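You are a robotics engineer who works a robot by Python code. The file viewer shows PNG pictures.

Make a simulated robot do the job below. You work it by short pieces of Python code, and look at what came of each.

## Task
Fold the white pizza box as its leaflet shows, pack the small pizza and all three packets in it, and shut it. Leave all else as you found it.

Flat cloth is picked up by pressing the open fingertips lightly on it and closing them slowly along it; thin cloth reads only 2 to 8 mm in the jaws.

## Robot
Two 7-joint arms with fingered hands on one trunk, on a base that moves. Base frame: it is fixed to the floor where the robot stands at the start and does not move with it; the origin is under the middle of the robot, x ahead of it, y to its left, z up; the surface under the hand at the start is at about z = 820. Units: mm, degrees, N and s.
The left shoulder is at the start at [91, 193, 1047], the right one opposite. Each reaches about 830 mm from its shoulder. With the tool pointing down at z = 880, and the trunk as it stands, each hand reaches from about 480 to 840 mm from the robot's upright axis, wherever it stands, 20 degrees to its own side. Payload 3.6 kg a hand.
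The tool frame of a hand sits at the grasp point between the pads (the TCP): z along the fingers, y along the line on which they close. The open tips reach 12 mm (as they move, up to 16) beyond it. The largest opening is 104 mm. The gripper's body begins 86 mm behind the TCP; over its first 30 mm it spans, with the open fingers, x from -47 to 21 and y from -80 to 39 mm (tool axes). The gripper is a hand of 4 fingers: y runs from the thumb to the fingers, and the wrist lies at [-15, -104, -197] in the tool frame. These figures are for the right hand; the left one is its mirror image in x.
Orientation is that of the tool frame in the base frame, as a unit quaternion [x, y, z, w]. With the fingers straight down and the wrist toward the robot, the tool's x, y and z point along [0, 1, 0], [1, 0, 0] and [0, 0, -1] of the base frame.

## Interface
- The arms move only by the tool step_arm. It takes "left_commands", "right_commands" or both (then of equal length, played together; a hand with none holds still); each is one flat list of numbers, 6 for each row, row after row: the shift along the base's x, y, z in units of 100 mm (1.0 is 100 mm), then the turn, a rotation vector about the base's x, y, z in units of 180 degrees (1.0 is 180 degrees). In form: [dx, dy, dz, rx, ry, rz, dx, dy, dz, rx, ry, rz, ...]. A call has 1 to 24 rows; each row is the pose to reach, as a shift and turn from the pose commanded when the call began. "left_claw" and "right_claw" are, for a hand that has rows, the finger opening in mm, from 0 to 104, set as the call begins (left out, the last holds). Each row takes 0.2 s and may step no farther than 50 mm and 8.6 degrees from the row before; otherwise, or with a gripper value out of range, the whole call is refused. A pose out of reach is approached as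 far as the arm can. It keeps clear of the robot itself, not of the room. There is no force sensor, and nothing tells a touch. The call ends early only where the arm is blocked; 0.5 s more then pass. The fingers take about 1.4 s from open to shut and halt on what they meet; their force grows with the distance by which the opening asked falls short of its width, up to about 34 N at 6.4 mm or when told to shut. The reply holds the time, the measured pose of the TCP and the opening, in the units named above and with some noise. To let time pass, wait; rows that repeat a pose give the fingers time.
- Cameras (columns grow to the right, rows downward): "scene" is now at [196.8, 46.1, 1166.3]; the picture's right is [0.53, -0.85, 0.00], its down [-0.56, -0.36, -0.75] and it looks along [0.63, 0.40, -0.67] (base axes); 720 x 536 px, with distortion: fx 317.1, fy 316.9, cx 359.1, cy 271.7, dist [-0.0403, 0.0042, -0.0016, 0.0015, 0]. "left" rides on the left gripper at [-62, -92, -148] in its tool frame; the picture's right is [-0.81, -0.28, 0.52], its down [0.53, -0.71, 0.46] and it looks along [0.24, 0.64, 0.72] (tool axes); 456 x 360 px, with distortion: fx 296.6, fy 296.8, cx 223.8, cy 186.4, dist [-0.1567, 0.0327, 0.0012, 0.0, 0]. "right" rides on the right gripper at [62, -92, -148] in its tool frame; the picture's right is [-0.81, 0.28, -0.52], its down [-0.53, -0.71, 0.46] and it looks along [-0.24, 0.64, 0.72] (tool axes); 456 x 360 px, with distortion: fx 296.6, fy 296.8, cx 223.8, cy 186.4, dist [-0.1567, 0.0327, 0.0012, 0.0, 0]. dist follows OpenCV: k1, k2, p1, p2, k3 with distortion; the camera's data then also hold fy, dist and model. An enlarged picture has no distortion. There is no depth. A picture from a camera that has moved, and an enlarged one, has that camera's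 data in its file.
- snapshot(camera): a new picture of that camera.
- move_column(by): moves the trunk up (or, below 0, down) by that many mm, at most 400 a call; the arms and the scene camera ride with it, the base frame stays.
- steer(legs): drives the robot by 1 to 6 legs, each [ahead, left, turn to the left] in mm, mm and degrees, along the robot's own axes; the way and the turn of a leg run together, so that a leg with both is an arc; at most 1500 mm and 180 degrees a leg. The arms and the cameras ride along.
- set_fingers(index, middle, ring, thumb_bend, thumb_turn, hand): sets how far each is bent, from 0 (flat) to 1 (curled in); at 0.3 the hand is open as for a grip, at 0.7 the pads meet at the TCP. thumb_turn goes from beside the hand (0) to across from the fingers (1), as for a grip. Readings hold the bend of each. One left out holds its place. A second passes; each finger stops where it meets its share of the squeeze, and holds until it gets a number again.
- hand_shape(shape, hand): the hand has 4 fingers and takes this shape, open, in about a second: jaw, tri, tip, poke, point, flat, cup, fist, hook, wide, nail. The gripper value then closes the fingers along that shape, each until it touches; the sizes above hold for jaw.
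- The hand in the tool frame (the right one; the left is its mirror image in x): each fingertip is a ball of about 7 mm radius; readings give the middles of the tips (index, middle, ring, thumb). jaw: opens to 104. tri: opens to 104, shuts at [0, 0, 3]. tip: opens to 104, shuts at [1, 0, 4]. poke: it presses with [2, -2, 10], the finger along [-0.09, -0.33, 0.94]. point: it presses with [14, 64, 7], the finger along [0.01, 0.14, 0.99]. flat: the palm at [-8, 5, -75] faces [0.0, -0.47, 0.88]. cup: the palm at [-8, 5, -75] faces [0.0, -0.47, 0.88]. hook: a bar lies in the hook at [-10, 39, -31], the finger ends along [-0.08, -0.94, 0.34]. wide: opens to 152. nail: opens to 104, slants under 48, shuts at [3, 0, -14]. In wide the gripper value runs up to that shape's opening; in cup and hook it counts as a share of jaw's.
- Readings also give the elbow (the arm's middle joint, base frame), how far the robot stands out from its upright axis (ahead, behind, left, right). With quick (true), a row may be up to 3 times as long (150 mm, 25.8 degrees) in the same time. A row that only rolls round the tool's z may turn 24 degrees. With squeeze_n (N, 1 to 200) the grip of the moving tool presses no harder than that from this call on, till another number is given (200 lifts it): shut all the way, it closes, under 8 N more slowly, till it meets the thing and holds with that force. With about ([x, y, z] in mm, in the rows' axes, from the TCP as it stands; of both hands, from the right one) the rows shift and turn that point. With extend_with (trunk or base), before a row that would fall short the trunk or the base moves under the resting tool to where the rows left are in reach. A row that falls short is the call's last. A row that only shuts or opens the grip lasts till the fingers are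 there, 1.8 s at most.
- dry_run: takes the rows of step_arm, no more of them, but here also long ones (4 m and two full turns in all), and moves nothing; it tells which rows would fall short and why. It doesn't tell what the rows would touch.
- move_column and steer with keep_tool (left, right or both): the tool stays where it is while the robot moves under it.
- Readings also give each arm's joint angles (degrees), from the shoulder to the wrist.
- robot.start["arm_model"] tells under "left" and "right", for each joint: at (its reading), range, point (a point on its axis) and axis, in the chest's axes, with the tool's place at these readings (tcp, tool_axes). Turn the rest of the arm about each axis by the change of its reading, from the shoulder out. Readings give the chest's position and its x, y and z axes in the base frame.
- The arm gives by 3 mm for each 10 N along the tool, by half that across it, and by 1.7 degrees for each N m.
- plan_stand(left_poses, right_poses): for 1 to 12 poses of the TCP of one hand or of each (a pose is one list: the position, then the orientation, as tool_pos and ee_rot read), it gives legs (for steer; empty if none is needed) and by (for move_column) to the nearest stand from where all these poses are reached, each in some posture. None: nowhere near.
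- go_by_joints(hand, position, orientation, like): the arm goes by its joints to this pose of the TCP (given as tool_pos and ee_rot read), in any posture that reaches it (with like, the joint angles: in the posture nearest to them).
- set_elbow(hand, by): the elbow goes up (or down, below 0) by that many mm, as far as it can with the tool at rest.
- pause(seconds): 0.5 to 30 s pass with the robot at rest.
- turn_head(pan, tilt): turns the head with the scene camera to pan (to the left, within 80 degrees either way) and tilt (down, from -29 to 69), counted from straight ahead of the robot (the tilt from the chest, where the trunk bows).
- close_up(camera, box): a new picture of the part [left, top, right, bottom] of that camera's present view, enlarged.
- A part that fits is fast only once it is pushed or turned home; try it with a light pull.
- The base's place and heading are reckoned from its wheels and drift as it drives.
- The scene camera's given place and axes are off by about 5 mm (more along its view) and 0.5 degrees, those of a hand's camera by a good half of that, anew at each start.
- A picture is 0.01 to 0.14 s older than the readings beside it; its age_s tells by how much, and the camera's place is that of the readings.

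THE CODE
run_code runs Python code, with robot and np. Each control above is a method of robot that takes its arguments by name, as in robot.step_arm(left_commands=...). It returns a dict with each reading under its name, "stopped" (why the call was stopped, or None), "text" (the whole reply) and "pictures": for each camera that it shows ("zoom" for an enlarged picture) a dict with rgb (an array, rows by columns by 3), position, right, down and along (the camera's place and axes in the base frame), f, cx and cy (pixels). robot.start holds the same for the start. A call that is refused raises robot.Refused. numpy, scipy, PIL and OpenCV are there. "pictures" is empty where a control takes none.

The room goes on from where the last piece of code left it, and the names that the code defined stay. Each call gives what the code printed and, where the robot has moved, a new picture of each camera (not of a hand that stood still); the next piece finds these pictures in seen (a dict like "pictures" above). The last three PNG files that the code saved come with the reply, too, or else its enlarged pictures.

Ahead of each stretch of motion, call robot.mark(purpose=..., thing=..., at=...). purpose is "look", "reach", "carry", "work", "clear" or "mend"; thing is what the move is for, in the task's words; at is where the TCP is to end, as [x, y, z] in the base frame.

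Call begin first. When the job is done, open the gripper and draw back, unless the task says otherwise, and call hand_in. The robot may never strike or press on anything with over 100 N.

Request:
begin()

```text
The code runs in /workdir/runs/start0.
t: 0.0
left_tool_pos: [385.3, 374.9, 1042.4]
left_ee_rot: [0.707, 0.707, 0.001, 0.0]
left_grip_width: 103.8
left_shape: jaw
left_bend: [0.3, 0.3, 0.3, 0.3, 0.97]
left_fingertips: [[-5.9, 57.8, 2.7], [10.6, 58.9, 4.4], [28.3, 59.7, 0.1], [-0.4, -58.6, 1.9]]
left_joint angles: [43.0, 83.3, 41.3, 123.7, 91.6, -102.9, 30.0]
left_elbow: [112.8, 506.4, 1032.2]
right_tool_pos: [559.4, -51.6, 1044.9]
right_ee_rot: [0.707, 0.707, 0.0, 0.0]
right_grip_width: 103.7
right_shape: jaw
right_bend: [0.3, 0.3, 0.3, 0.3, 0.97]
right_fingertips: [[5.3, 58.1, 2.9], [-10.8, 59.1, 3.9], [-27.9, 58.4, -0.3], [-0.3, -59.2, 2.0]]
right_joint angles: [124.3, 20.8, -50.5, 99.8, 55.5, -115.2, 58.4]
right_elbow: [393.0, -281.9, 1060.0]
trunk travel left (down, up): [-275.0, 261.0]
robot x, y, heading: [0.9, 1.1, 0.1]
stands out: [635.0, 288.0, 572.0, 355.0]
chest position: [75.2, 1.0, 1058.6]
chest axes: [[0.8142, 0.0, -0.5806], [0.0, 1.0, 0.0], [0.5806, 0.0, 0.8142]]
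head pan, tilt: [32.2, 41.8]
at 0 s; pictures: scene, right, left
```

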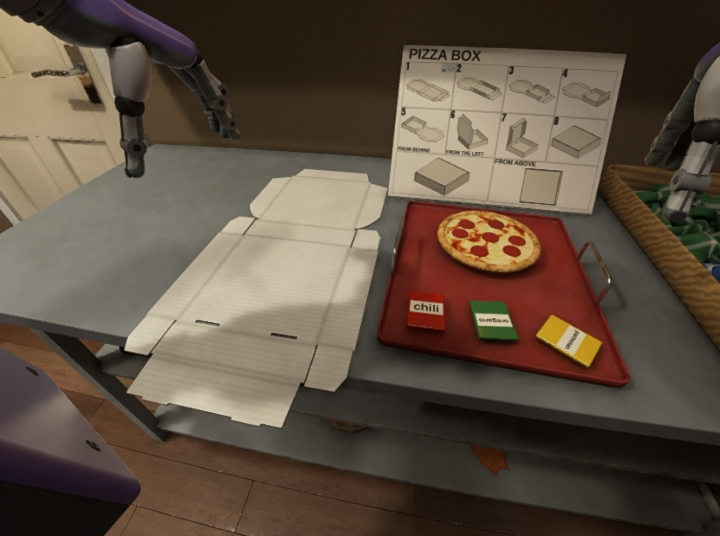

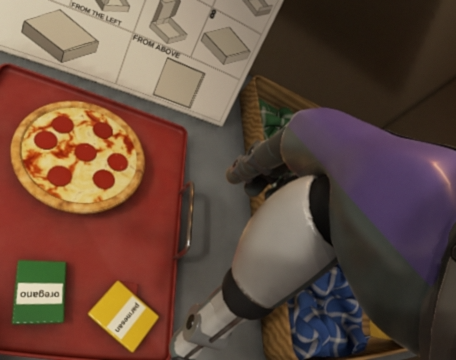

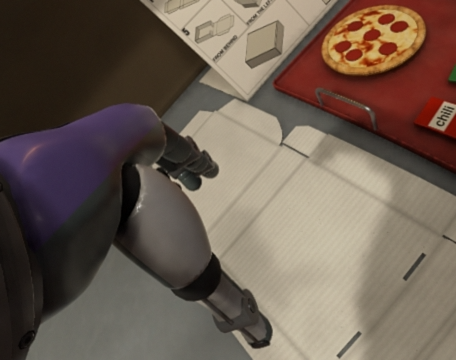

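```python
from PIL import Image
import cv2
def save(r,name,key='zoom'):
    p=r['pictures'][key]
    Image.fromarray(p['rgb']).save(name); return p
print(robot.start.keys())
r=robot.close_up(camera='scene',box=[380,35,635,225]); p=save(r,'leaf.png'); print(p['rgb'].shape, {k:v for k,v in p.items() if k!='rgb'})
r=robot.close_up(camera='scene',box=[395,58,510,140]); p=save(r,'leaf1.png')
r=robot.close_up(camera='scene',box=[500,60,625,150]); p=save(r,'leaf2.png')
print(robot.start['arm_model'])
```

```text
dict_keys(['stopped', 'text', 't', 'left_tool_pos', 'left_ee_rot', 'left_grip_width', 'left_shape', 'left_bend', 'left_fingertips', 'left_joint angles', 'left_elbow', 'right_tool_pos', 'right_ee_rot', 'right_grip_width', 'right_shape', 'right_bend', 'right_fingertips', 'right_joint angles', 'right_elbow', 'trunk travel left (down, up)', 'robot x, y, heading', 'stands out', 'chest position', 'chest axes', 'head pan, tilt', 'pictures', 'arm_model'])
(540, 720, 3) {'position': array([ 196.8,   46.1, 1166.3]), 'right': array([ 0.5336, -0.8457,  0.    ]), 'down': array([-0.5636, -0.3556, -0.7456]), 'along': array([ 0.6306,  0.3979, -0.6664]), 'f': 855.0, 'cx': -56.3, 'cy': 665.9, 'age_s': 0.025}
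{'left': {'at': [43.02, 83.29, 41.3, 123.69, 91.59, -102.93, 29.96], 'range': [[-66.0, 170.0], [-23.0, 147.0], [-147.0, 147.0], [2.0, 144.0], [-164.0, 164.0], [-115.0, 115.0], [-172.0, 172.0]], 'point': [[20.0, 124.6, 0.0], [20.0, 192.6, 0.0], [27.5, 285.6, -8.0], [47.8, 504.7, 2.3], [55.2, 485.2, 96.7], [63.2, 389.9, 267.6], [115.6, 389.9, 251.0]], 'axis': [[0.0, -1.0, 0.0], [0.7311, 0.0, 0.6823], [-0.0797, -0.9932, 0.0854], [0.9916, -0.0877, -0.0952], [-0.0407, 0.4868, -0.8726], [-0.1503, -0.8663, -0.4763], [-0.9536, 0.0, 0.3009]], 'slides': [False, False, False, False, False, False, False], 'tcp': [262.7, 374.9, 167.6], 'tool_axes': [[0.0, 1.0, 0.0], [0.8143, 0.0, 0.5805], [0.5805, 0.0, -0.8143]]}, 'right': {'at': [124.33, 20.8, -50.45, 99.8, 55.51, -115.17, 58.38], 'range': [[-66.0, 170.0], [-23.0, 147.0], [-147.0, 147.0], [2.0, 144.0], [-164.0, 164.0], [-115.0, 115.0], [-172.0, 172.0]], 'point': [[20.0, -124.6, 0.0], [20.0, -192.6, 0.0], [92.3, -225.8, 49.4], [257.0, -282.4, 184.3], [254.3, -218.0, 256.4], [202.9, -67.0, 370.1], [255.4, -67.0, 353.5]], 'axis': [[0.0, -1.0, 0.0], [0.564, 0.0, -0.8258], [0.772, -0.355, 0.5272], [-0.6216, -0.5952, 0.5093], [-0.2625, 0.7708, 0.5806], [0.2564, -0.5243, 0.812], [0.9536, -0.0002, -0.3012]], 'slides': [False, False, False, False, False, False, False], 'tcp': [402.4, -52.0, 270.0], 'tool_axes': [[0.0002, 1.0, 0.0001], [0.8144, -0.0002, 0.5803], [0.5803, -0.0001, -0.8144]]}}
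at 0 s; pictures: leaf.png, leaf1.png, leaf2.png
```

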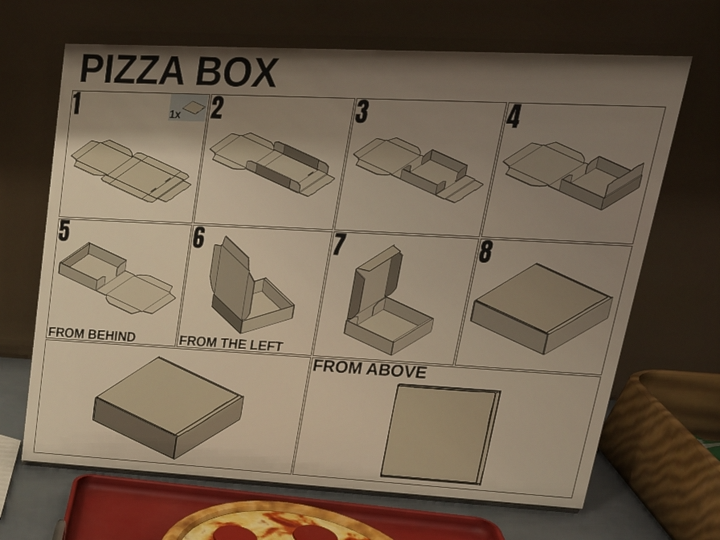

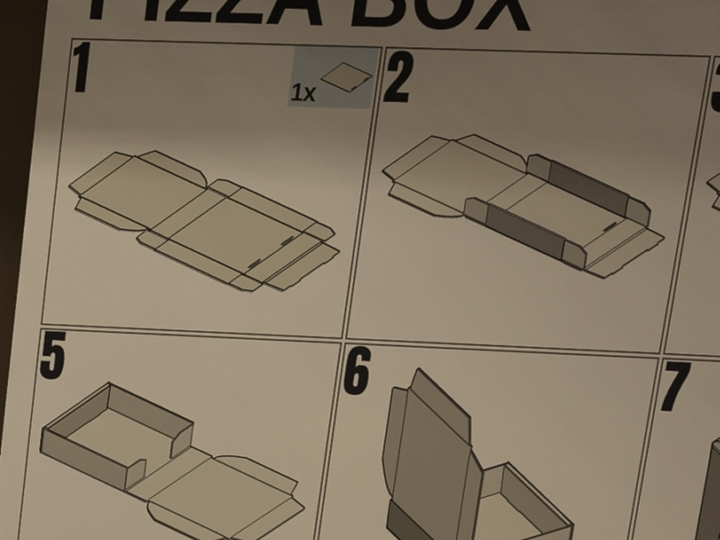

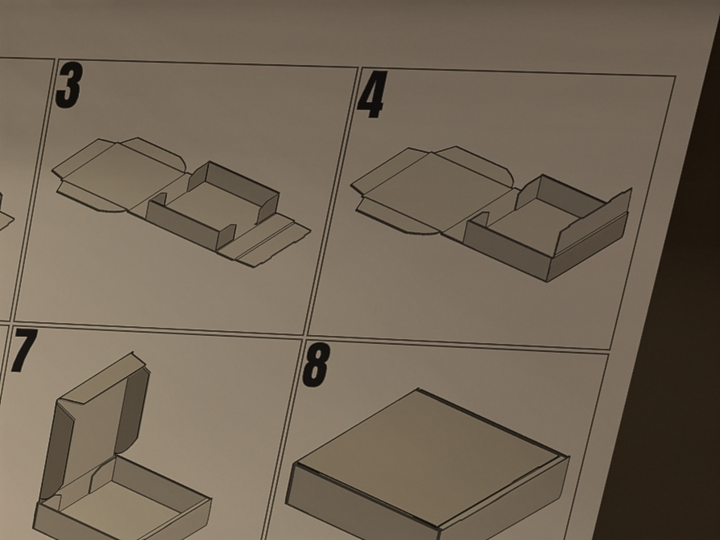

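```python
r=robot.close_up(camera='scene',box=[395,100,500,175]); p=save(r,'leaf1.png')
r=robot.close_up(camera='scene',box=[490,105,610,200]); p=save(r,'leaf2.png')
r=robot.close_up(camera='scene',box=[90,160,420,440]); p=save(r,'blank.png')
```

```text
at 0 s; pictures: leaf1.png, leaf2.png, blank.png
```

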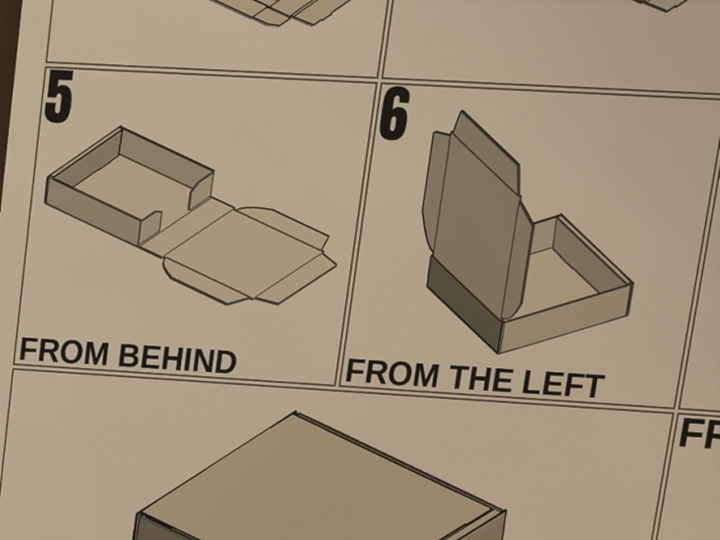

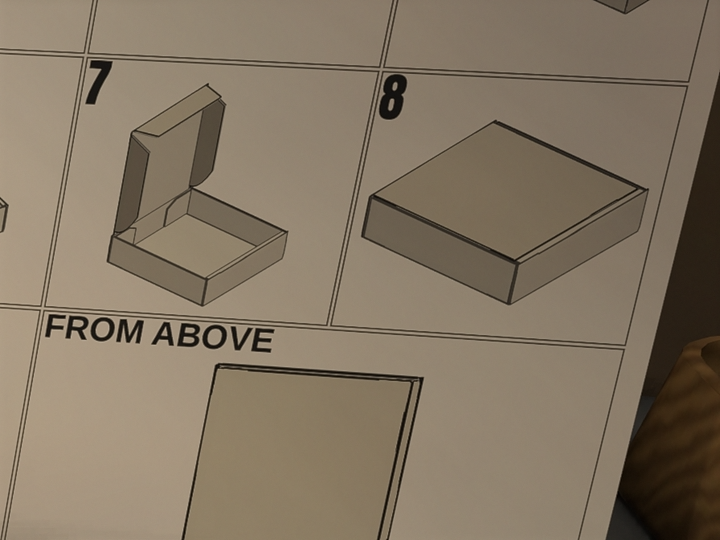

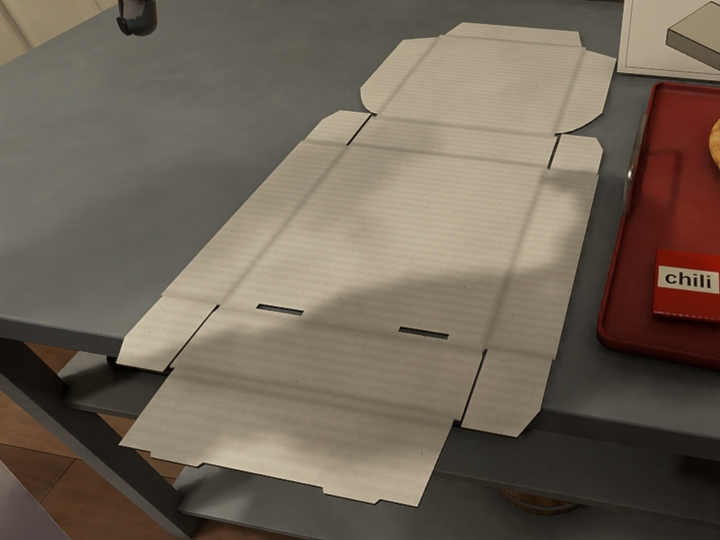

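```python
from scipy.spatial.transform import Rotation as Rot
np.set_printoptions(precision=1,suppress=True,linewidth=160)
S0=robot.start['pictures']
print({k:v for k,v in S0['scene'].items() if k!='rgb'})
print({k:v for k,v in S0['left'].items() if k!='rgb'})
def camR(p): return np.array([p['right'],p['down'],p['along']],float)
def Kd(p):
    K=np.array([[p['f'],0,p['cx']],[0,p.get('fy',p['f']),p['cy']],[0,0,1.]])
    d=np.array(p.get('dist',[0,0,0,0,0]),float)
    return K,d
def proj(p,P):
    P=np.atleast_2d(np.array(P,float)); Q=(P-p['position'])@camR(p).T
    K,d=Kd(p)
    x=Q[:,0]/Q[:,2]; y=Q[:,1]/Q[:,2]; r2=x*x+y*y
    r2c=np.minimum(r2,3.5)
    f=1+d[0]*r2c+d[1]*r2c**2+d[4]*r2c**3
    xd=x*f+2*d[2]*x*y+d[3]*(r2+2*x*x); yd=y*f+d[2]*(r2+2*y*y)+2*d[3]*x*y
    uv=np.stack([K[0,0]*xd+K[0,2],K[1,1]*yd+K[1,2]],1)
    uv[Q[:,2]<=1]=-1e4
    return uv
def ray(p,uv):
    K,d=Kd(p)
    n=cv2.undistortPointsIter(np.array(uv,float).reshape(-1,1,2),K,d,None,None,(cv2.TERM_CRITERIA_COUNT|cv2.TERM_CRITERIA_EPS,100,1e-9)).reshape(-1,2)
    v=np.c_[n,np.ones(len(n))]@camR(p)
    return v/np.linalg.norm(v,axis=1,keepdims=True)
def onz(p,uv,z):
    v=ray(p,uv); t=(z-p['position'][2])/v[:,2]
    return p['position']+v*t[:,None]
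def tri(obs):
    A=np.zeros((3,3));b=np.zeros(3);L=[]
    for p,uv in obs:
        v=ray(p,uv)[0];M=np.eye(3)-np.outer(v,v);A+=M;b+=M@p['position'];L.append((M,p['position']))
    X=np.linalg.solve(A,b)
    return X,[float(np.linalg.norm(M@(X-c))) for M,c in L]
def ortho(p,z,xr,yr,s=1.5,grid=True):
    # picture: up=+x, left=+y
    xs=np.arange(xr[1],xr[0],-1/s); ys=np.arange(yr[1],yr[0],-1/s)
    X,Y=np.meshgrid(xs,ys,indexing='ij')
    uv=proj(p,np.c_[X.ravel(),Y.ravel(),np.full(X.size,z)]).reshape(*X.shape,2).astype(np.float32)
    im=cv2.remap(p['rgb'],uv[...,0],uv[...,1],cv2.INTER_CUBIC)
    if grid:
        for x in range(int(np.ceil(xr[0]/50)*50),xr[1],50):
            v=int((xr[1]-x)*s); cv2.line(im,(0,v),(8,v),(0,255,255),1); cv2.putText(im,str(x),(10,v+4),0,0.4,(0,255,255),1)
            for y in range(int(np.ceil(yr[0]/50)*50),yr[1],50):
                u=int((yr[1]-y)*s); cv2.drawMarker(im,(u,v),(0,255,255),cv2.MARKER_CROSS,5,1)
        for y in range(int(np.ceil(yr[0]/50)*50),yr[1],50):
            u=int((yr[1]-y)*s); cv2.putText(im,str(y),(u-12,12),0,0.4,(0,255,255),1)
    return im
for k in ['scene','left','right']:
    Image.fromarray(ortho(S0[k],820,(150,900),(-200,600),1.2)).save(f'o_{k}.png')
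```

```text
{'position': array([ 196.8,   46.1, 1166.3]), 'right': array([ 0.5, -0.8,  0. ]), 'down': array([-0.6, -0.4, -0.7]), 'along': array([ 0.6,  0.4, -0.7]), 'f': 317.1, 'cx': 359.1, 'cy': 271.7, 'fy': 316.9, 'dist': array([-0.,  0., -0.,  0.,  0.]), 'model': 'radial', 'age_s': 0.025}
{'position': array([ 294. ,  312.4, 1192. ]), 'right': array([-0.3, -0.8, -0.5]), 'down': array([-0.7,  0.5, -0.5]), 'along': array([ 0.6,  0.2, -0.7]), 'f': 296.6, 'cx': 223.8, 'cy': 186.4, 'fy': 296.8, 'dist': array([-0.2,  0. ,  0. ,  0. ,  0. ]), 'model': 'radial', 'age_s': 0.031}
at 0 s; pictures: o_scene.png, o_left.png, o_right.png
```

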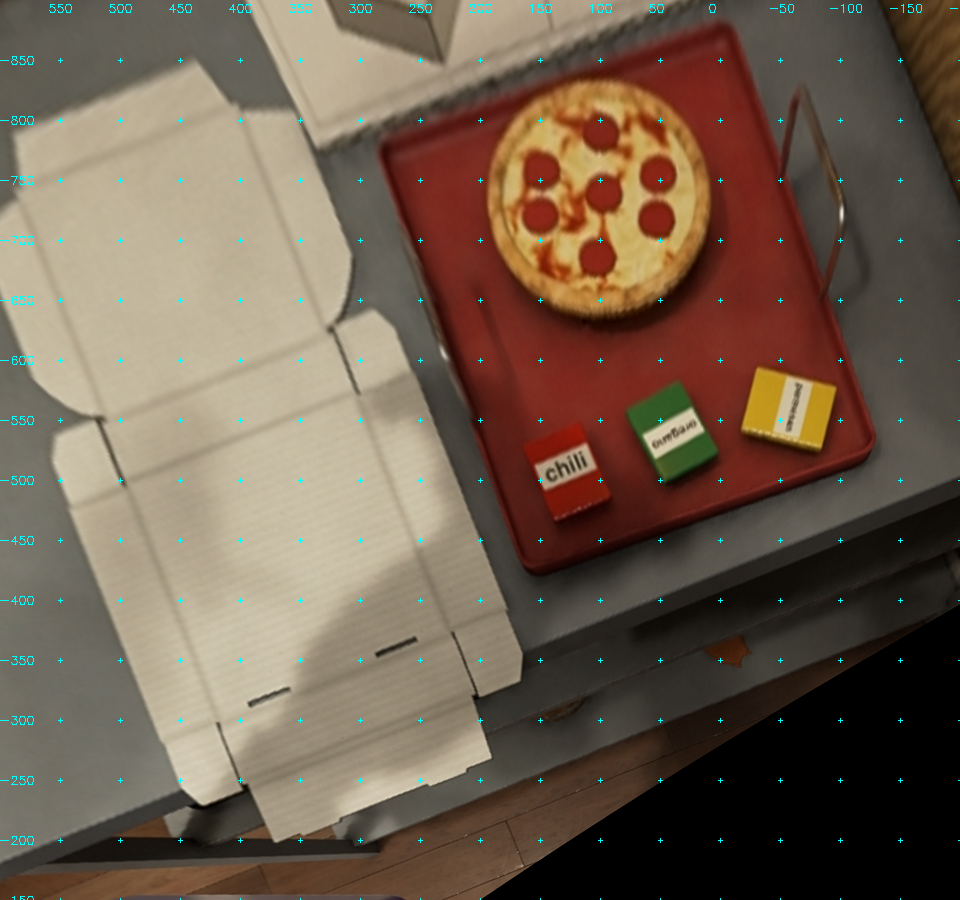

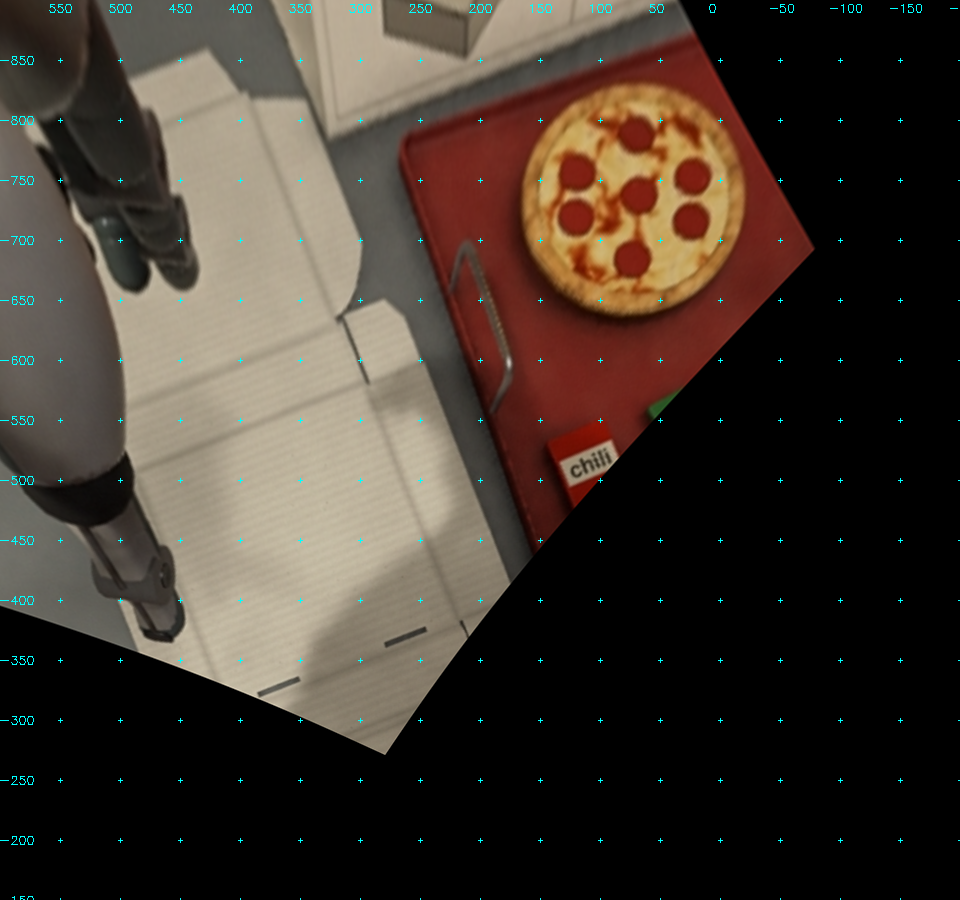

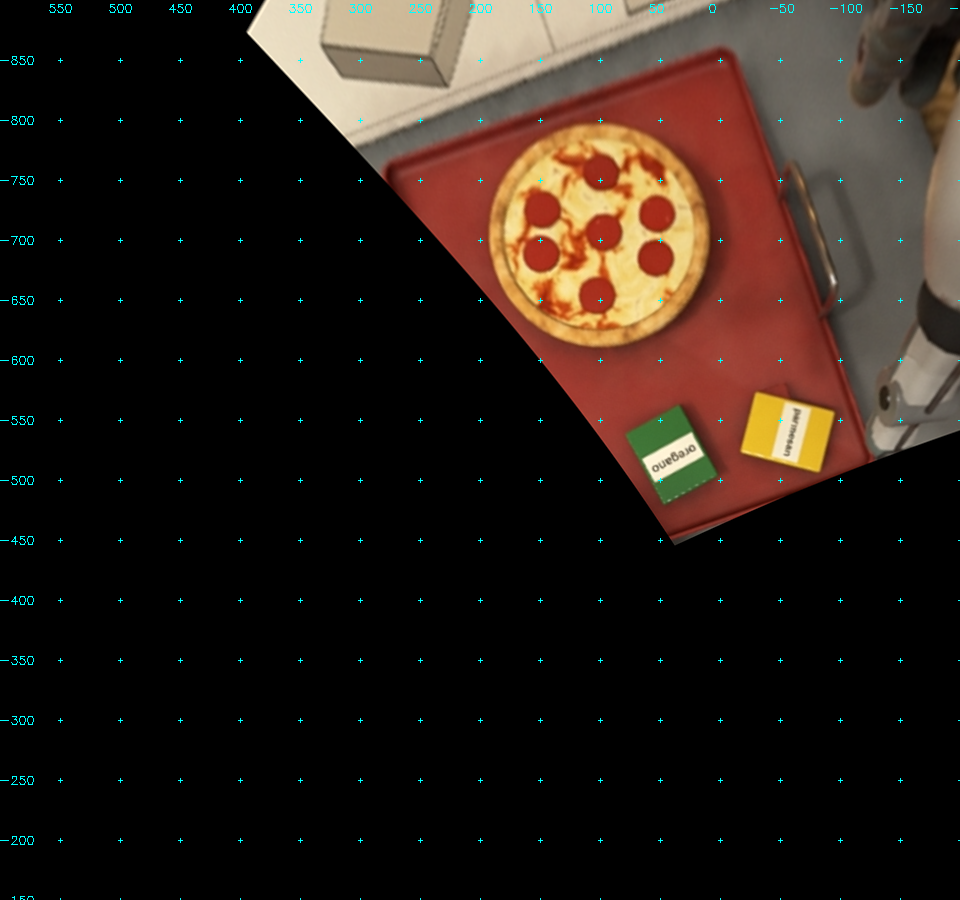

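```python
def zoom(cam,box):
    return robot.close_up(camera=cam,box=[int(b) for b in box])['pictures']['zoom']
class Fr:
    def __init__(s,o,ang):
        s.o=np.array([o[0],o[1],0.]); s.ang=ang; s.R=Rot.from_euler('z',ang,degrees=True).as_matrix()
    def w(s,P): return np.array(P,float)@s.R.T+s.o
    def l(s,P): return (np.array(P,float)-s.o)@s.R
def orthoF(ps,F,z,ur,vr,s=2,step=50):
    us=np.arange(ur[1],ur[0],-1/s); vs=np.arange(vr[1],vr[0],-1/s)
    U,V=np.meshgrid(us,vs,indexing='ij')
    W=F.w(np.c_[U.ravel(),V.ravel(),np.full(U.size,z)])
    im=np.zeros((*U.shape,3),np.uint8)
    for p in ps:
        uv=proj(p,W).reshape(*U.shape,2).astype(np.float32)
        h,w=p['rgb'].shape[:2]
        m=(uv[...,0]>=0)&(uv[...,0]<w-1)&(uv[...,1]>=0)&(uv[...,1]<h-1)
        t=cv2.remap(p['rgb'],uv[...,0],uv[...,1],cv2.INTER_CUBIC); im[m]=t[m]
    c=(0,255,255)
    for x in range(int(np.ceil(ur[0]/step)*step),int(ur[1]),step):
        v=int(round((ur[1]-x)*s)); cv2.putText(im,str(x),(2,v+4),0,0.4,c,1)
        for y in range(int(np.ceil(vr[0]/step)*step),int(vr[1]),step):
            u=int(round((vr[1]-y)*s)); cv2.drawMarker(im,(u,v),c,cv2.MARKER_CROSS,5,1)
    for y in range(int(np.ceil(vr[0]/step)*step),int(vr[1]),step):
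        u=int(round((vr[1]-y)*s)); cv2.putText(im,str(y),(u-12,12),0,0.4,c,1)
    return im
def sv(im,n): Image.fromarray(im).save(n)
F0=Fr((336.5,320.5),21.0)
Z=[S0['scene']]+[zoom('scene',b) for b in [(100,280,290,440),(240,290,420,440),(150,200,290,320),(260,200,410,320),(240,160,400,260)]]
sv(orthoF(Z,F0,822,(-140,290),(-200,200),2.4),'a.png')
sv(orthoF(Z,F0,822,(180,560),(-200,200),2.4),'b.png')
sv(orthoF([S0['left']],F0,822,(-140,290),(-200,200),2.4),'c.png')
```

```text
at 0 s; pictures: a.png, b.png, c.png
```

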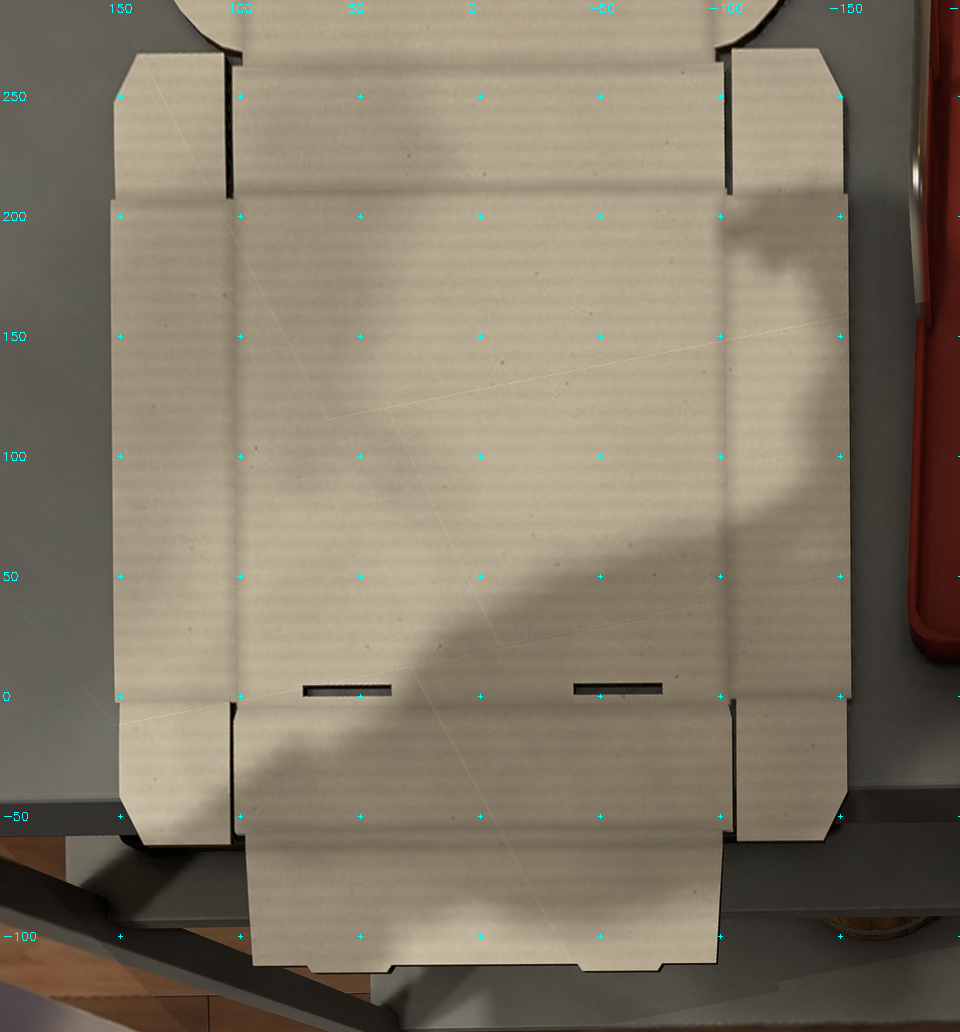

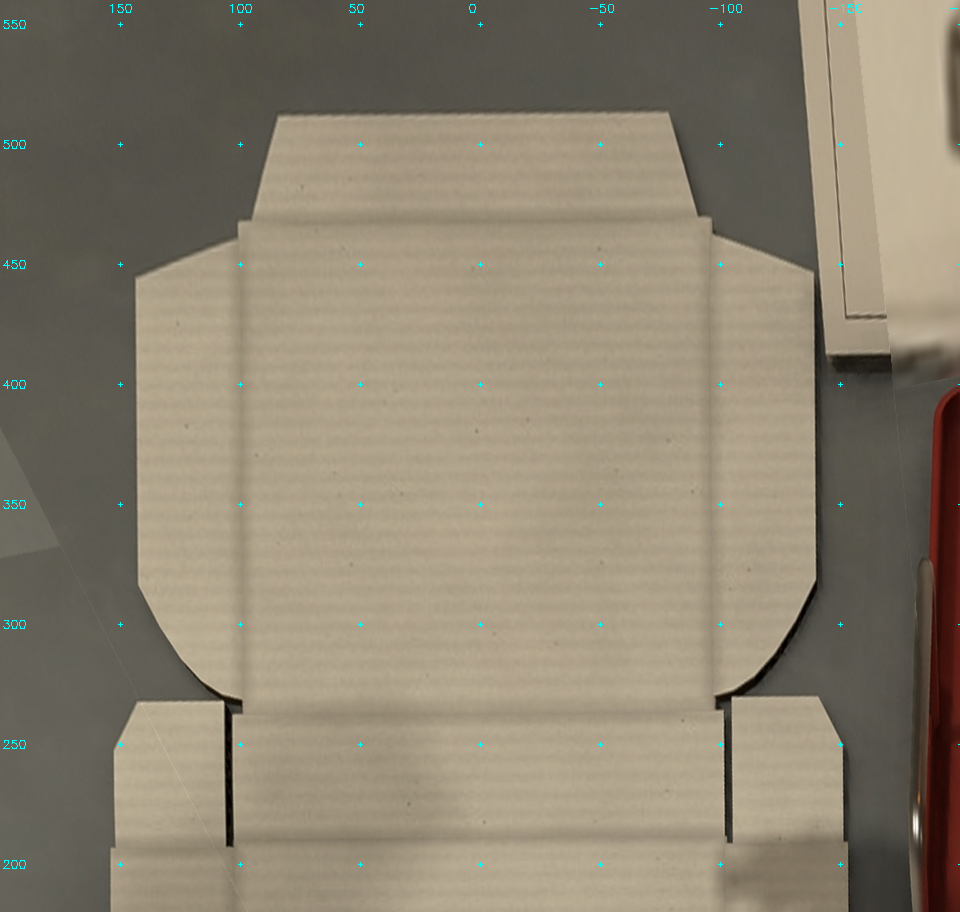

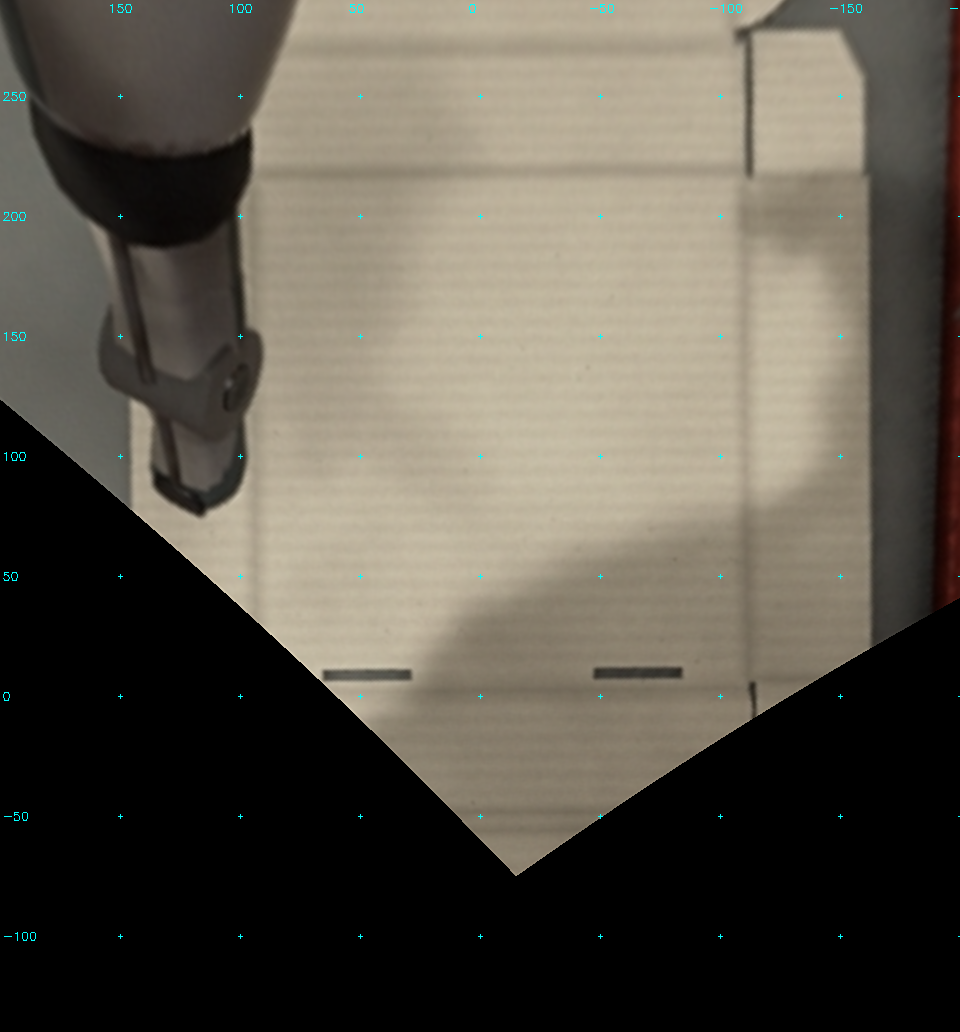

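```python
zp=zoom('scene',(425,195,555,290)); sv(zp['rgb'],'a.png')
zk=zoom('scene',(395,270,615,390)); sv(zk['rgb'],'b.png')
zl=zoom('left',(305,0,456,140)); sv(zl['rgb'],'c.png')
```

```text
at 0 s; pictures: a.png, b.png, c.png
```

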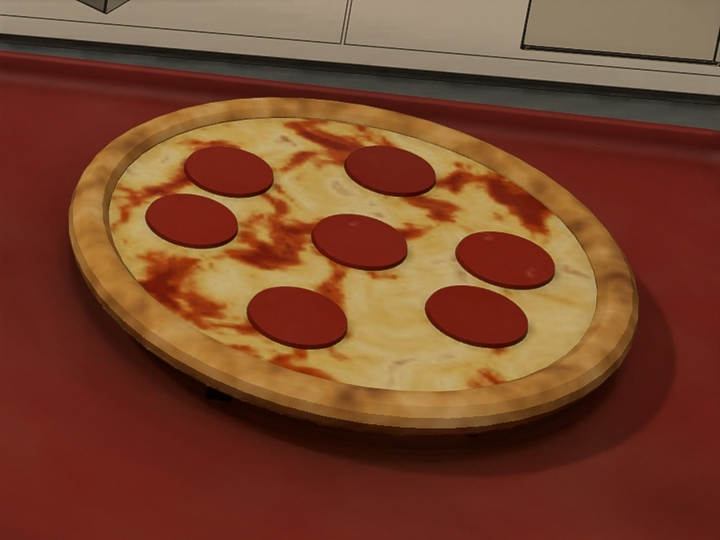

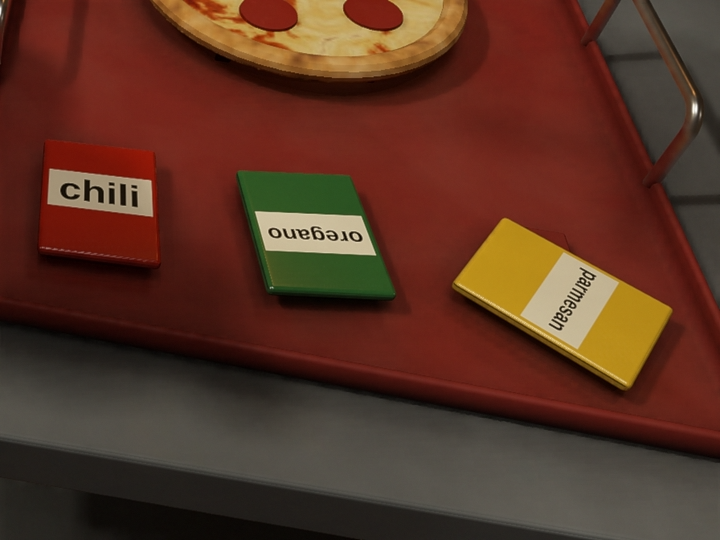

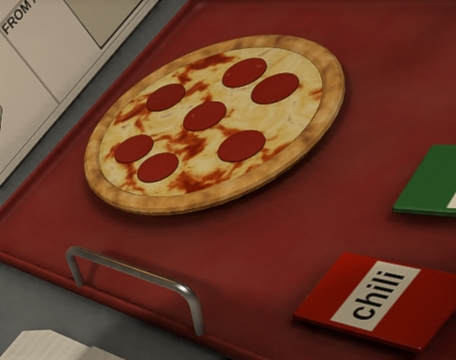

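```python
zr=zoom('right',(0,85,160,225)); sv(zr['rgb'],'a.png')
zr2=zoom('right',(0,230,180,360)); sv(zr2['rgb'],'b.png')
zs=zoom('scene',(440,240,520,290)); im=np.clip((zs['rgb']/255.)**0.5*255*1.2,0,255).astype(np.uint8); sv(im,'c.png')
X,e=tri([(zp,(359,240)),(zl,(204,115)),(S0['right'],(86,152))]); print(X,e)
print(tri([(zl,(204,115)),(S0['right'],(86,152))]))
print(tri([(zp,(359,240)),(S0['right'],(86,152))]))
print(tri([(zp,(359,240)),(zl,(204,115))]))
```

```text
[688.9  90.7 854.1] [1.902098775508564, 4.987112882859494, 3.7941385142893864]
(array([688.5,  90.3, 855.8]), [4.297621414182583, 4.297621414182686])
(array([685.8,  89.9, 853.6]), [1.5415131333995953, 1.5415131333995802])
(array([693.1,  91.1, 853. ]), [3.1059194473223766, 3.1059194473225555])
at 0 s; pictures: a.png, b.png, c.png
```

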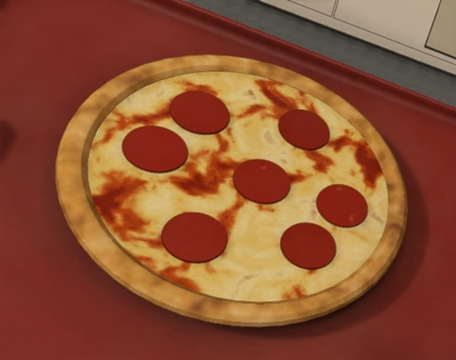

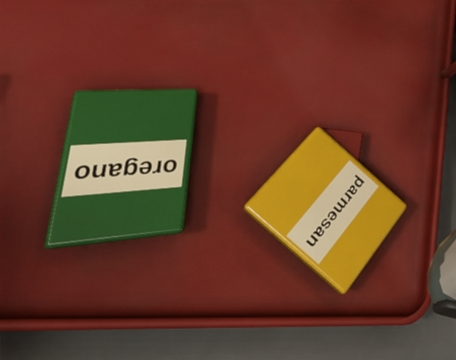

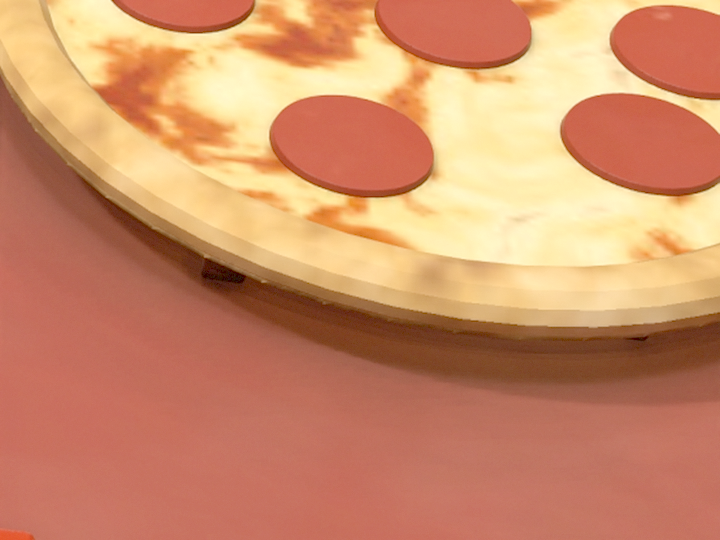

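```python
def bright(im,g=0.6): return np.clip((im/255.)**g*255*1.1,0,255).astype(np.uint8)
def tool(st,h):
    return np.array(st[h+'_tool_pos'],float),Rot.from_quat(st[h+'_ee_rot'])
def tipsW(st,h):
    p,R=tool(st,h); return p+R.apply(np.array(st[h+'_fingertips']))
st=robot.start
for h,box,n in (('left',(40,0,280,185),'a.png'),('right',(560,60,720,240),'b.png')):
    z=zoom('scene',box); im=bright(z['rgb'])
    for t in tipsW(st,h):
        uv=proj(z,t)[0]; d=(t-z['position'])@z['along']
        cv2.circle(im,tuple(int(a) for a in uv),int(7*z['f']/d),(0,255,0),1)
    sv(im,n)
ims=[]
for h in('left','right'):
    z=S0[h]; im=cv2.resize(bright(z['rgb']),None,fx=2,fy=2,interpolation=cv2.INTER_CUBIC)
    for t in tipsW(st,h):
        uv=proj(z,t)[0]*2; d=(t-z['position'])@z['along']
        cv2.circle(im,tuple(int(a) for a in uv),int(14*z['f']/d),(0,255,0),1)
    ims.append(im)
sv(np.hstack(ims),'c.png')
```

```text
at 0 s; pictures: a.png, b.png, c.png
```

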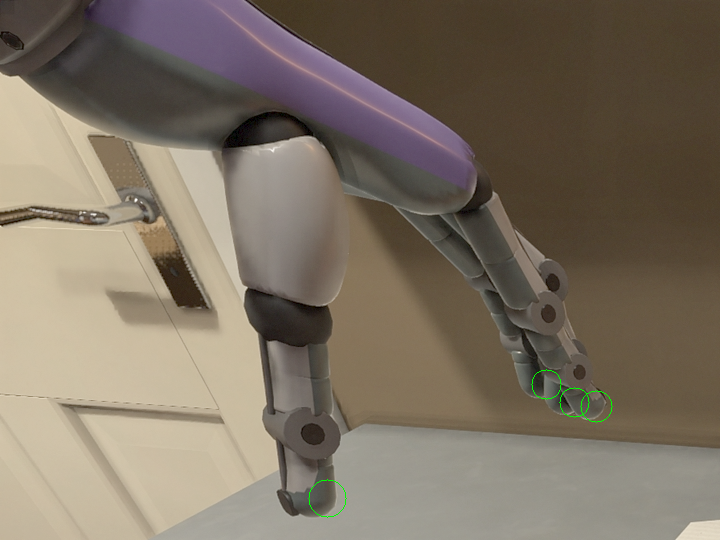

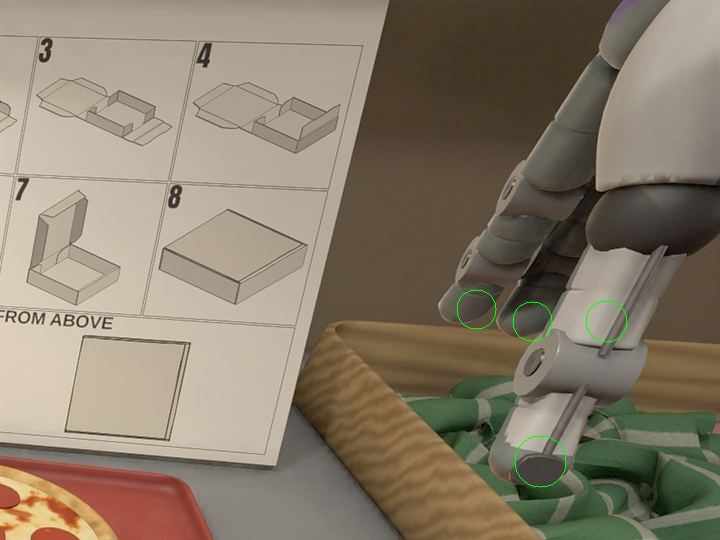

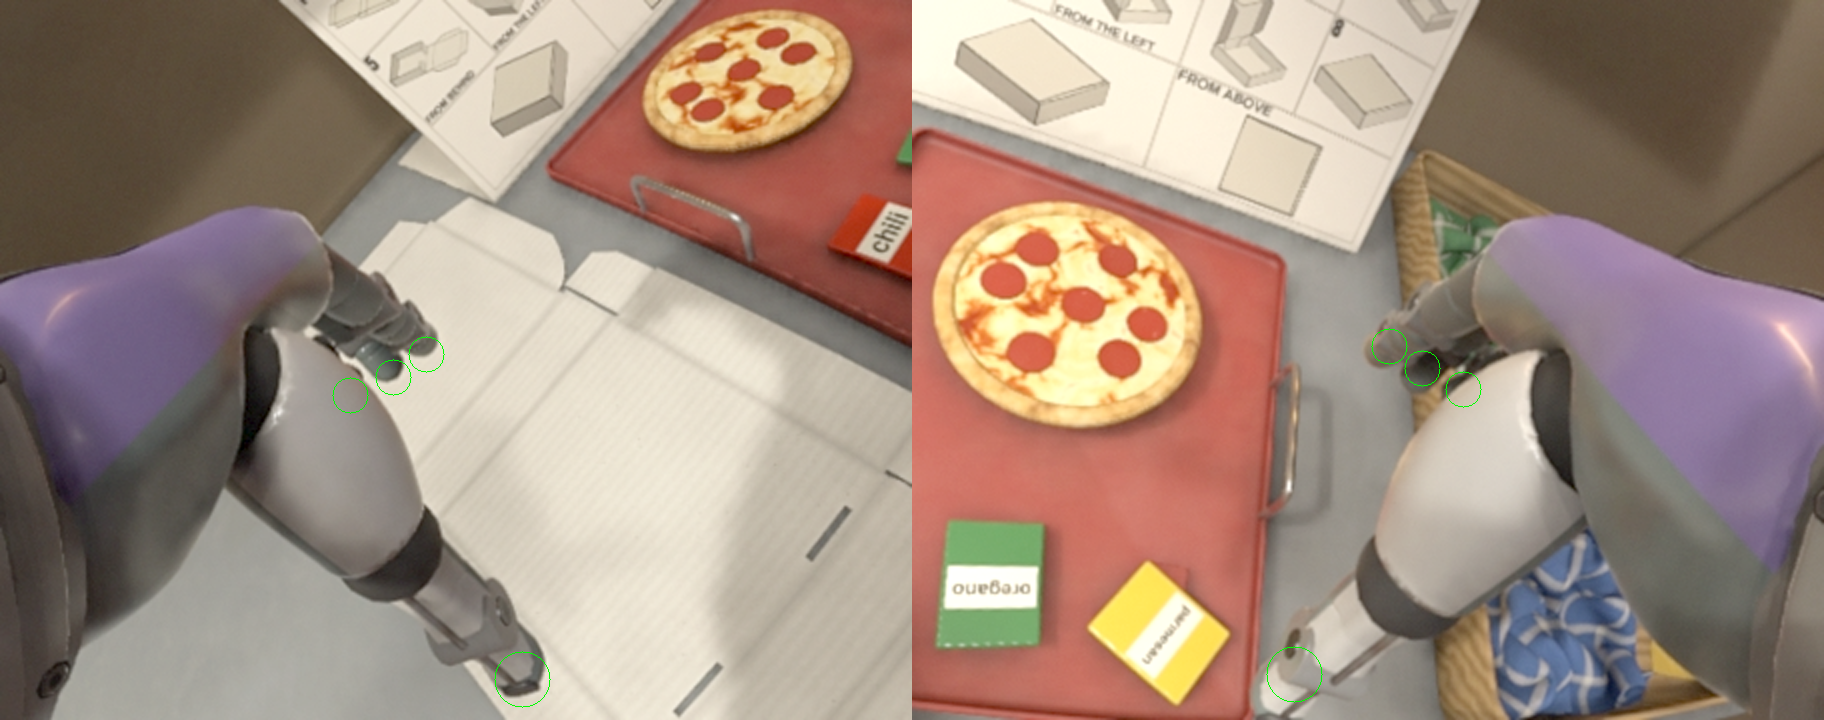

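```python
from scipy.optimize import least_squares
AM=robot.start['arm_model']
def fk(h,q,chest=None,full=False):
    m=AM[h]; R=np.eye(3); t=np.zeros(3); pts=[]
    for i in range(7):
        a=np.array(m['axis'][i]); a=a/np.linalg.norm(a); p=np.array(m['point'][i])
        pts.append(R@p+t)
        Ri=Rot.from_rotvec(a*np.radians(q[i]-m['at'][i])).as_matrix()
        t=R@(p-Ri@p)+t; R=R@Ri
    P=R@np.array(m['tcp'])+t; A=R@np.array(m['tool_axes']).T; pts=np.array(pts)
    if chest is not None:
        c,C=chest; P=c+C@P; A=C@A; pts=c+pts@C.T
    return (P,A,pts) if full else (P,A)
def chest_of(st): return np.array(st['chest position'],float),np.array(st['chest axes'],float).T
for h in('left','right'):
    P,A,pts=fk(h,st[h+'_joint angles'],chest_of(st),True); print(P,st[h+'_tool_pos'],pts[3],st[h+'_elbow'],pts[1],pts[5])
def ik(h,P,A,chest,q0,w=0.02):
    rg=np.array(AM[h]['range']); q0=np.clip(np.array(q0,float),rg[:,0]+1.1,rg[:,1]-1.1)
    def f(q):
        p,a=fk(h,q,chest); return np.r_[p-P,Rot.from_matrix(a@A.T).as_rotvec()*200,(q-q0)*w]
    r=least_squares(f,q0,bounds=(rg[:,0]+1,rg[:,1]-1),max_nfev=60)
    return r.x,np.linalg.norm(r.fun[:3]),np.degrees(np.linalg.norm(r.fun[3:6])/200)
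def ori(z,y):
    z=np.array(z,float); z/=np.linalg.norm(z); y=np.array(y,float); y-=z*(y@z); y/=np.linalg.norm(y)
    return np.array([np.cross(y,z),y,z]).T
def RA(ax,d): return Rot.from_rotvec(np.array(ax,float)/np.linalg.norm(ax)*np.radians(d)).as_matrix()
ch=chest_of(st)
for D in (480,540,600):
  for psi in (0,30,55):
    q=np.array([10,20,0,90,0,0,0.]); print('D',D,'psi',psi)
    A0=ori([np.cos(np.radians(psi)),-np.sin(np.radians(psi)),0],[0,0,1])
    for a in (0,50,105):
        Rr=RA([1,0,0],a); P=np.array([D,102.5,822])+Rr@np.array([-52,28,0.])
        q,e,er=ik('left',P,Rr@A0,ch,q); pts=fk('left',q,ch,True)[2]
        print('  ',a,q.round(),round(e,1),round(er,1),'elbow',pts[3].round(),'wrist',pts[5].round())
```

```text
[ 386.5  375.8 1042.5] [385.3, 374.9, 1042.4] [ 115.4  505.7 1032.8] [112.8, 506.4, 1032.2] [  91.5  193.6 1047. ] [ 282.1  390.8 1239.7]
[ 559.6  -51.1 1044.3] [559.4, -51.6, 1044.9] [ 391.5 -281.4 1059.3] [393.0, -281.9, 1060.0] [  91.5 -191.6 1047. ] [ 455.4  -65.8 1241.7]
D 480 psi 0
   0 [  3.  -2.  -8. 118.   1.  42.  -9.] 0.0 0.0 elbow [-52. 178. 769.] wrist [231. 146. 718.]
   50 [  2.  20.  -7. 133. -20.  20. -21.] 0.0 0.0 elbow [-45. 297. 785.] wrist [231. 210. 788.]
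   105 [ 25.  55. -34. 143. -31. -22. -38.] 21.5 5.5 elbow [ 79. 439. 852.] wrist [246. 202. 855.]
D 480 psi 30
   0 [ 10.  25. -10. 114.   5.  45.  16.] 0.0 0.0 elbow [ -7. 323. 779.] wrist [265. 242. 718.]
   50 [  9.  56.  -7. 139.  -6.   5.   8.] 0.0 0.0 elbow [ 37. 451. 877.] wrist [265. 272. 862.]
   105 [ 59.  41. -29. 143.  44. -77. -58.] 43.2 8.7 elbow [213. 389. 834.] wrist [332. 178. 993.]
D 480 psi 55
   0 [ 23.  40. -17. 103.   2.  58.  39.] 0.0 0.0 elbow [ 65. 388. 803.] wrist [327. 301. 718.]
   50 [ 34.  79. -25. 132. -12.  16.  47.] 0.0 0.0 elbow [117. 497. 973.] wrist [327. 310. 907.]
   105 [ 94.  51. -57. 143.  60. -81. -23.] 3.8 1.1 elbow [284. 421. 949.] wrist [ 335.  151. 1042.]
D 540 psi 0
   0 [ 14.  -3.  -7. 111.   1.  37.  -8.] 0.0 0.0 elbow [  4. 173. 747.] wrist [291. 146. 718.]
   50 [ 15.  22. -10. 126. -17.  15. -19.] 0.0 0.0 elbow [ 18. 305. 763.] wrist [291. 210. 788.]
   105 [ 40.  52. -37. 142.  -4. -33. -54.] 0.0 0.0 elbow [132. 430. 846.] wrist [291. 192. 891.]
D 540 psi 30
   0 [ 21.  24. -12. 106.   5.  42.  19.] 0.0 0.0 elbow [ 49. 317. 762.] wrist [325. 242. 718.]
   50 [ 29.  58. -19. 130.  -5.   4.  12.] 0.0 0.0 elbow [ 98. 452. 870.] wrist [325. 272. 862.]
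   105 [ 74.  52. -49. 143.  32. -66. -42.] 3.0 0.4 elbow [236. 427. 895.] wrist [329. 168. 984.]
D 540 psi 55
   0 [ 35.  37. -20.  93.   1.  58.  44.] 0.0 0.0 elbow [117. 373. 792.] wrist [387. 301. 718.]
   50 [ 59.  71. -42. 121. -28.  20.  66.] 0.0 0.0 elbow [158. 483. 946.] wrist [387. 310. 907.]
   105 [  92.   47.  -53.  132. -121.   81.  147.] 0.0 0.0 elbow [294. 404. 933.] wrist [ 387.  152. 1040.]
D 600 psi 0
   0 [ 25.  -4.  -5. 102.   1.  35.  -8.] 0.0 0.0 elbow [ 63. 170. 736.] wrist [351. 146. 718.]
   50 [ 28.  22. -13. 116. -16.  13. -18.] 0.0 0.0 elbow [ 80. 306. 755.] wrist [351. 210. 788.]
   105 [ 56.  52. -45. 131.   1. -30. -52.] 0.0 0.0 elbow [183. 426. 858.] wrist [351. 192. 891.]
D 600 psi 30
   0 [ 33.  23. -14.  96.   4.  41.  22.] 0.0 0.0 elbow [106. 309. 756.] wrist [385. 242. 718.]
   50 [ 47.  56. -32. 119.  -6.   6.  18.] 0.0 0.0 elbow [153. 445. 870.] wrist [385. 272. 862.]
   105 [ 88.  53. -61. 131.  35. -57. -41.] 0.0 0.0 elbow [267. 426. 931.] wrist [385. 167. 984.]
D 600 psi 55
   0 [ 47.  33. -24.  80.  -2.  60.  48.] 0.0 0.0 elbow [171. 353. 789.] wrist [447. 301. 718.]
   50 [ 71.  63. -48. 108. -36.  26.  74.] 0.0 0.0 elbow [201. 461. 926.] wrist [447. 310. 907.]
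   105 [ 100.   45.  -60.  118. -117.   73.  141.] 0.0 0.0 elbow [314. 395. 956.] wrist [ 447.  152. 1040.]
at 0 s; pictures: none, as the robot has not moved
```

```python
D=565; th=np.radians(20.6)
tgt=np.array([338,317])-D*np.array([np.cos(th),np.sin(th)])-np.array([0.9,1.1])
V=np.array([[np.sin(th)/th,-(1-np.cos(th))/th],[(1-np.cos(th))/th,np.sin(th)/th]])
leg=np.linalg.solve(V,tgt); print(tgt,leg)
robot.mark(purpose='reach',thing='white pizza box',at=[45,348,1042])
r=robot.steer(legs=[[float(leg[0]),float(leg[1]),20.5]]); print(r['text'])
r=robot.turn_head(pan=0,tilt=40); print(r['text']); st=r
```

```text
[-191.8  117.1] [-168.7  150.3]
t: 2.2
left_tool_pos: [41.4, 601.9, 1042.9]
left_ee_rot: [0.571, 0.821, 0.0, 0.0]
left_grip_width: 103.8
left_shape: jaw
left_bend: [0.3, 0.3, 0.3, 0.3, 0.97]
left_fingertips: [[-5.9, 57.8, 2.7], [10.6, 58.9, 4.4], [28.3, 59.7, 0.1], [-0.4, -58.6, 1.9]]
left_joint angles: [43.0, 83.3, 41.3, 123.7, 91.6, -102.9, 30.0]
left_elbow: [-257.0, 630.2, 1035.9]
right_tool_pos: [352.0, 262.6, 1044.9]
right_ee_rot: [0.571, 0.821, 0.0, 0.001]
right_grip_width: 103.7
right_shape: jaw
right_bend: [0.3, 0.3, 0.3, 0.3, 0.97]
right_fingertips: [[5.3, 58.1, 2.9], [-10.8, 59.1, 3.9], [-27.9, 58.4, -0.3], [-0.3, -59.2, 2.0]]
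right_joint angles: [124.3, 20.8, -50.4, 99.8, 55.5, -115.2, 58.4]
right_elbow: [277.6, -11.8, 1059.6]
trunk travel left (down, up): [-275.0, 261.0]
robot x, y, heading: [-187.7, 116.3, 20.5]
stands out: [635.0, 288.0, 572.0, 355.0]
chest position: [-119.9, 142.7, 1058.3]
chest axes: [[0.7635, 0.2835, -0.5803], [-0.3483, 0.9374, -0.0002], [0.5439, 0.2023, 0.8144]]
head pan, tilt: [32.3, 41.8]
t: 3.6
left_tool_pos: [41.2, 602.0, 1042.9]
left_ee_rot: [0.571, 0.821, 0.0, 0.0]
left_grip_width: 103.8
left_shape: jaw
left_bend: [0.3, 0.3, 0.3, 0.3, 0.97]
left_fingertips: [[-5.9, 57.8, 2.7], [10.6, 58.9, 4.4], [28.3, 59.7, 0.1], [-0.4, -58.6, 1.9]]
left_joint angles: [43.0, 83.3, 41.3, 123.7, 91.6, -102.9, 30.0]
left_elbow: [-259.6, 629.2, 1031.9]
right_tool_pos: [351.9, 262.8, 1044.7]
right_ee_rot: [0.571, 0.821, 0.0, 0.001]
right_grip_width: 103.7
right_shape: jaw
right_bend: [0.3, 0.3, 0.3, 0.3, 0.97]
right_fingertips: [[5.3, 58.1, 2.9], [-10.8, 59.1, 3.9], [-27.9, 58.4, -0.3], [-0.3, -59.2, 2.0]]
right_joint angles: [124.3, 20.8, -50.5, 99.8, 55.5, -115.2, 58.4]
right_elbow: [273.8, -9.1, 1059.8]
trunk travel left (down, up): [-275.0, 261.0]
robot x, y, heading: [-188.0, 116.4, 20.5]
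stands out: [635.0, 288.0, 572.0, 355.0]
chest position: [-119.9, 142.8, 1058.3]
chest axes: [[0.7632, 0.2837, -0.5806], [-0.3484, 0.9373, 0.0], [0.5442, 0.2023, 0.8142]]
head pan, tilt: [0.1, 40.1]
at 4 s; pictures: scene, right, left
```

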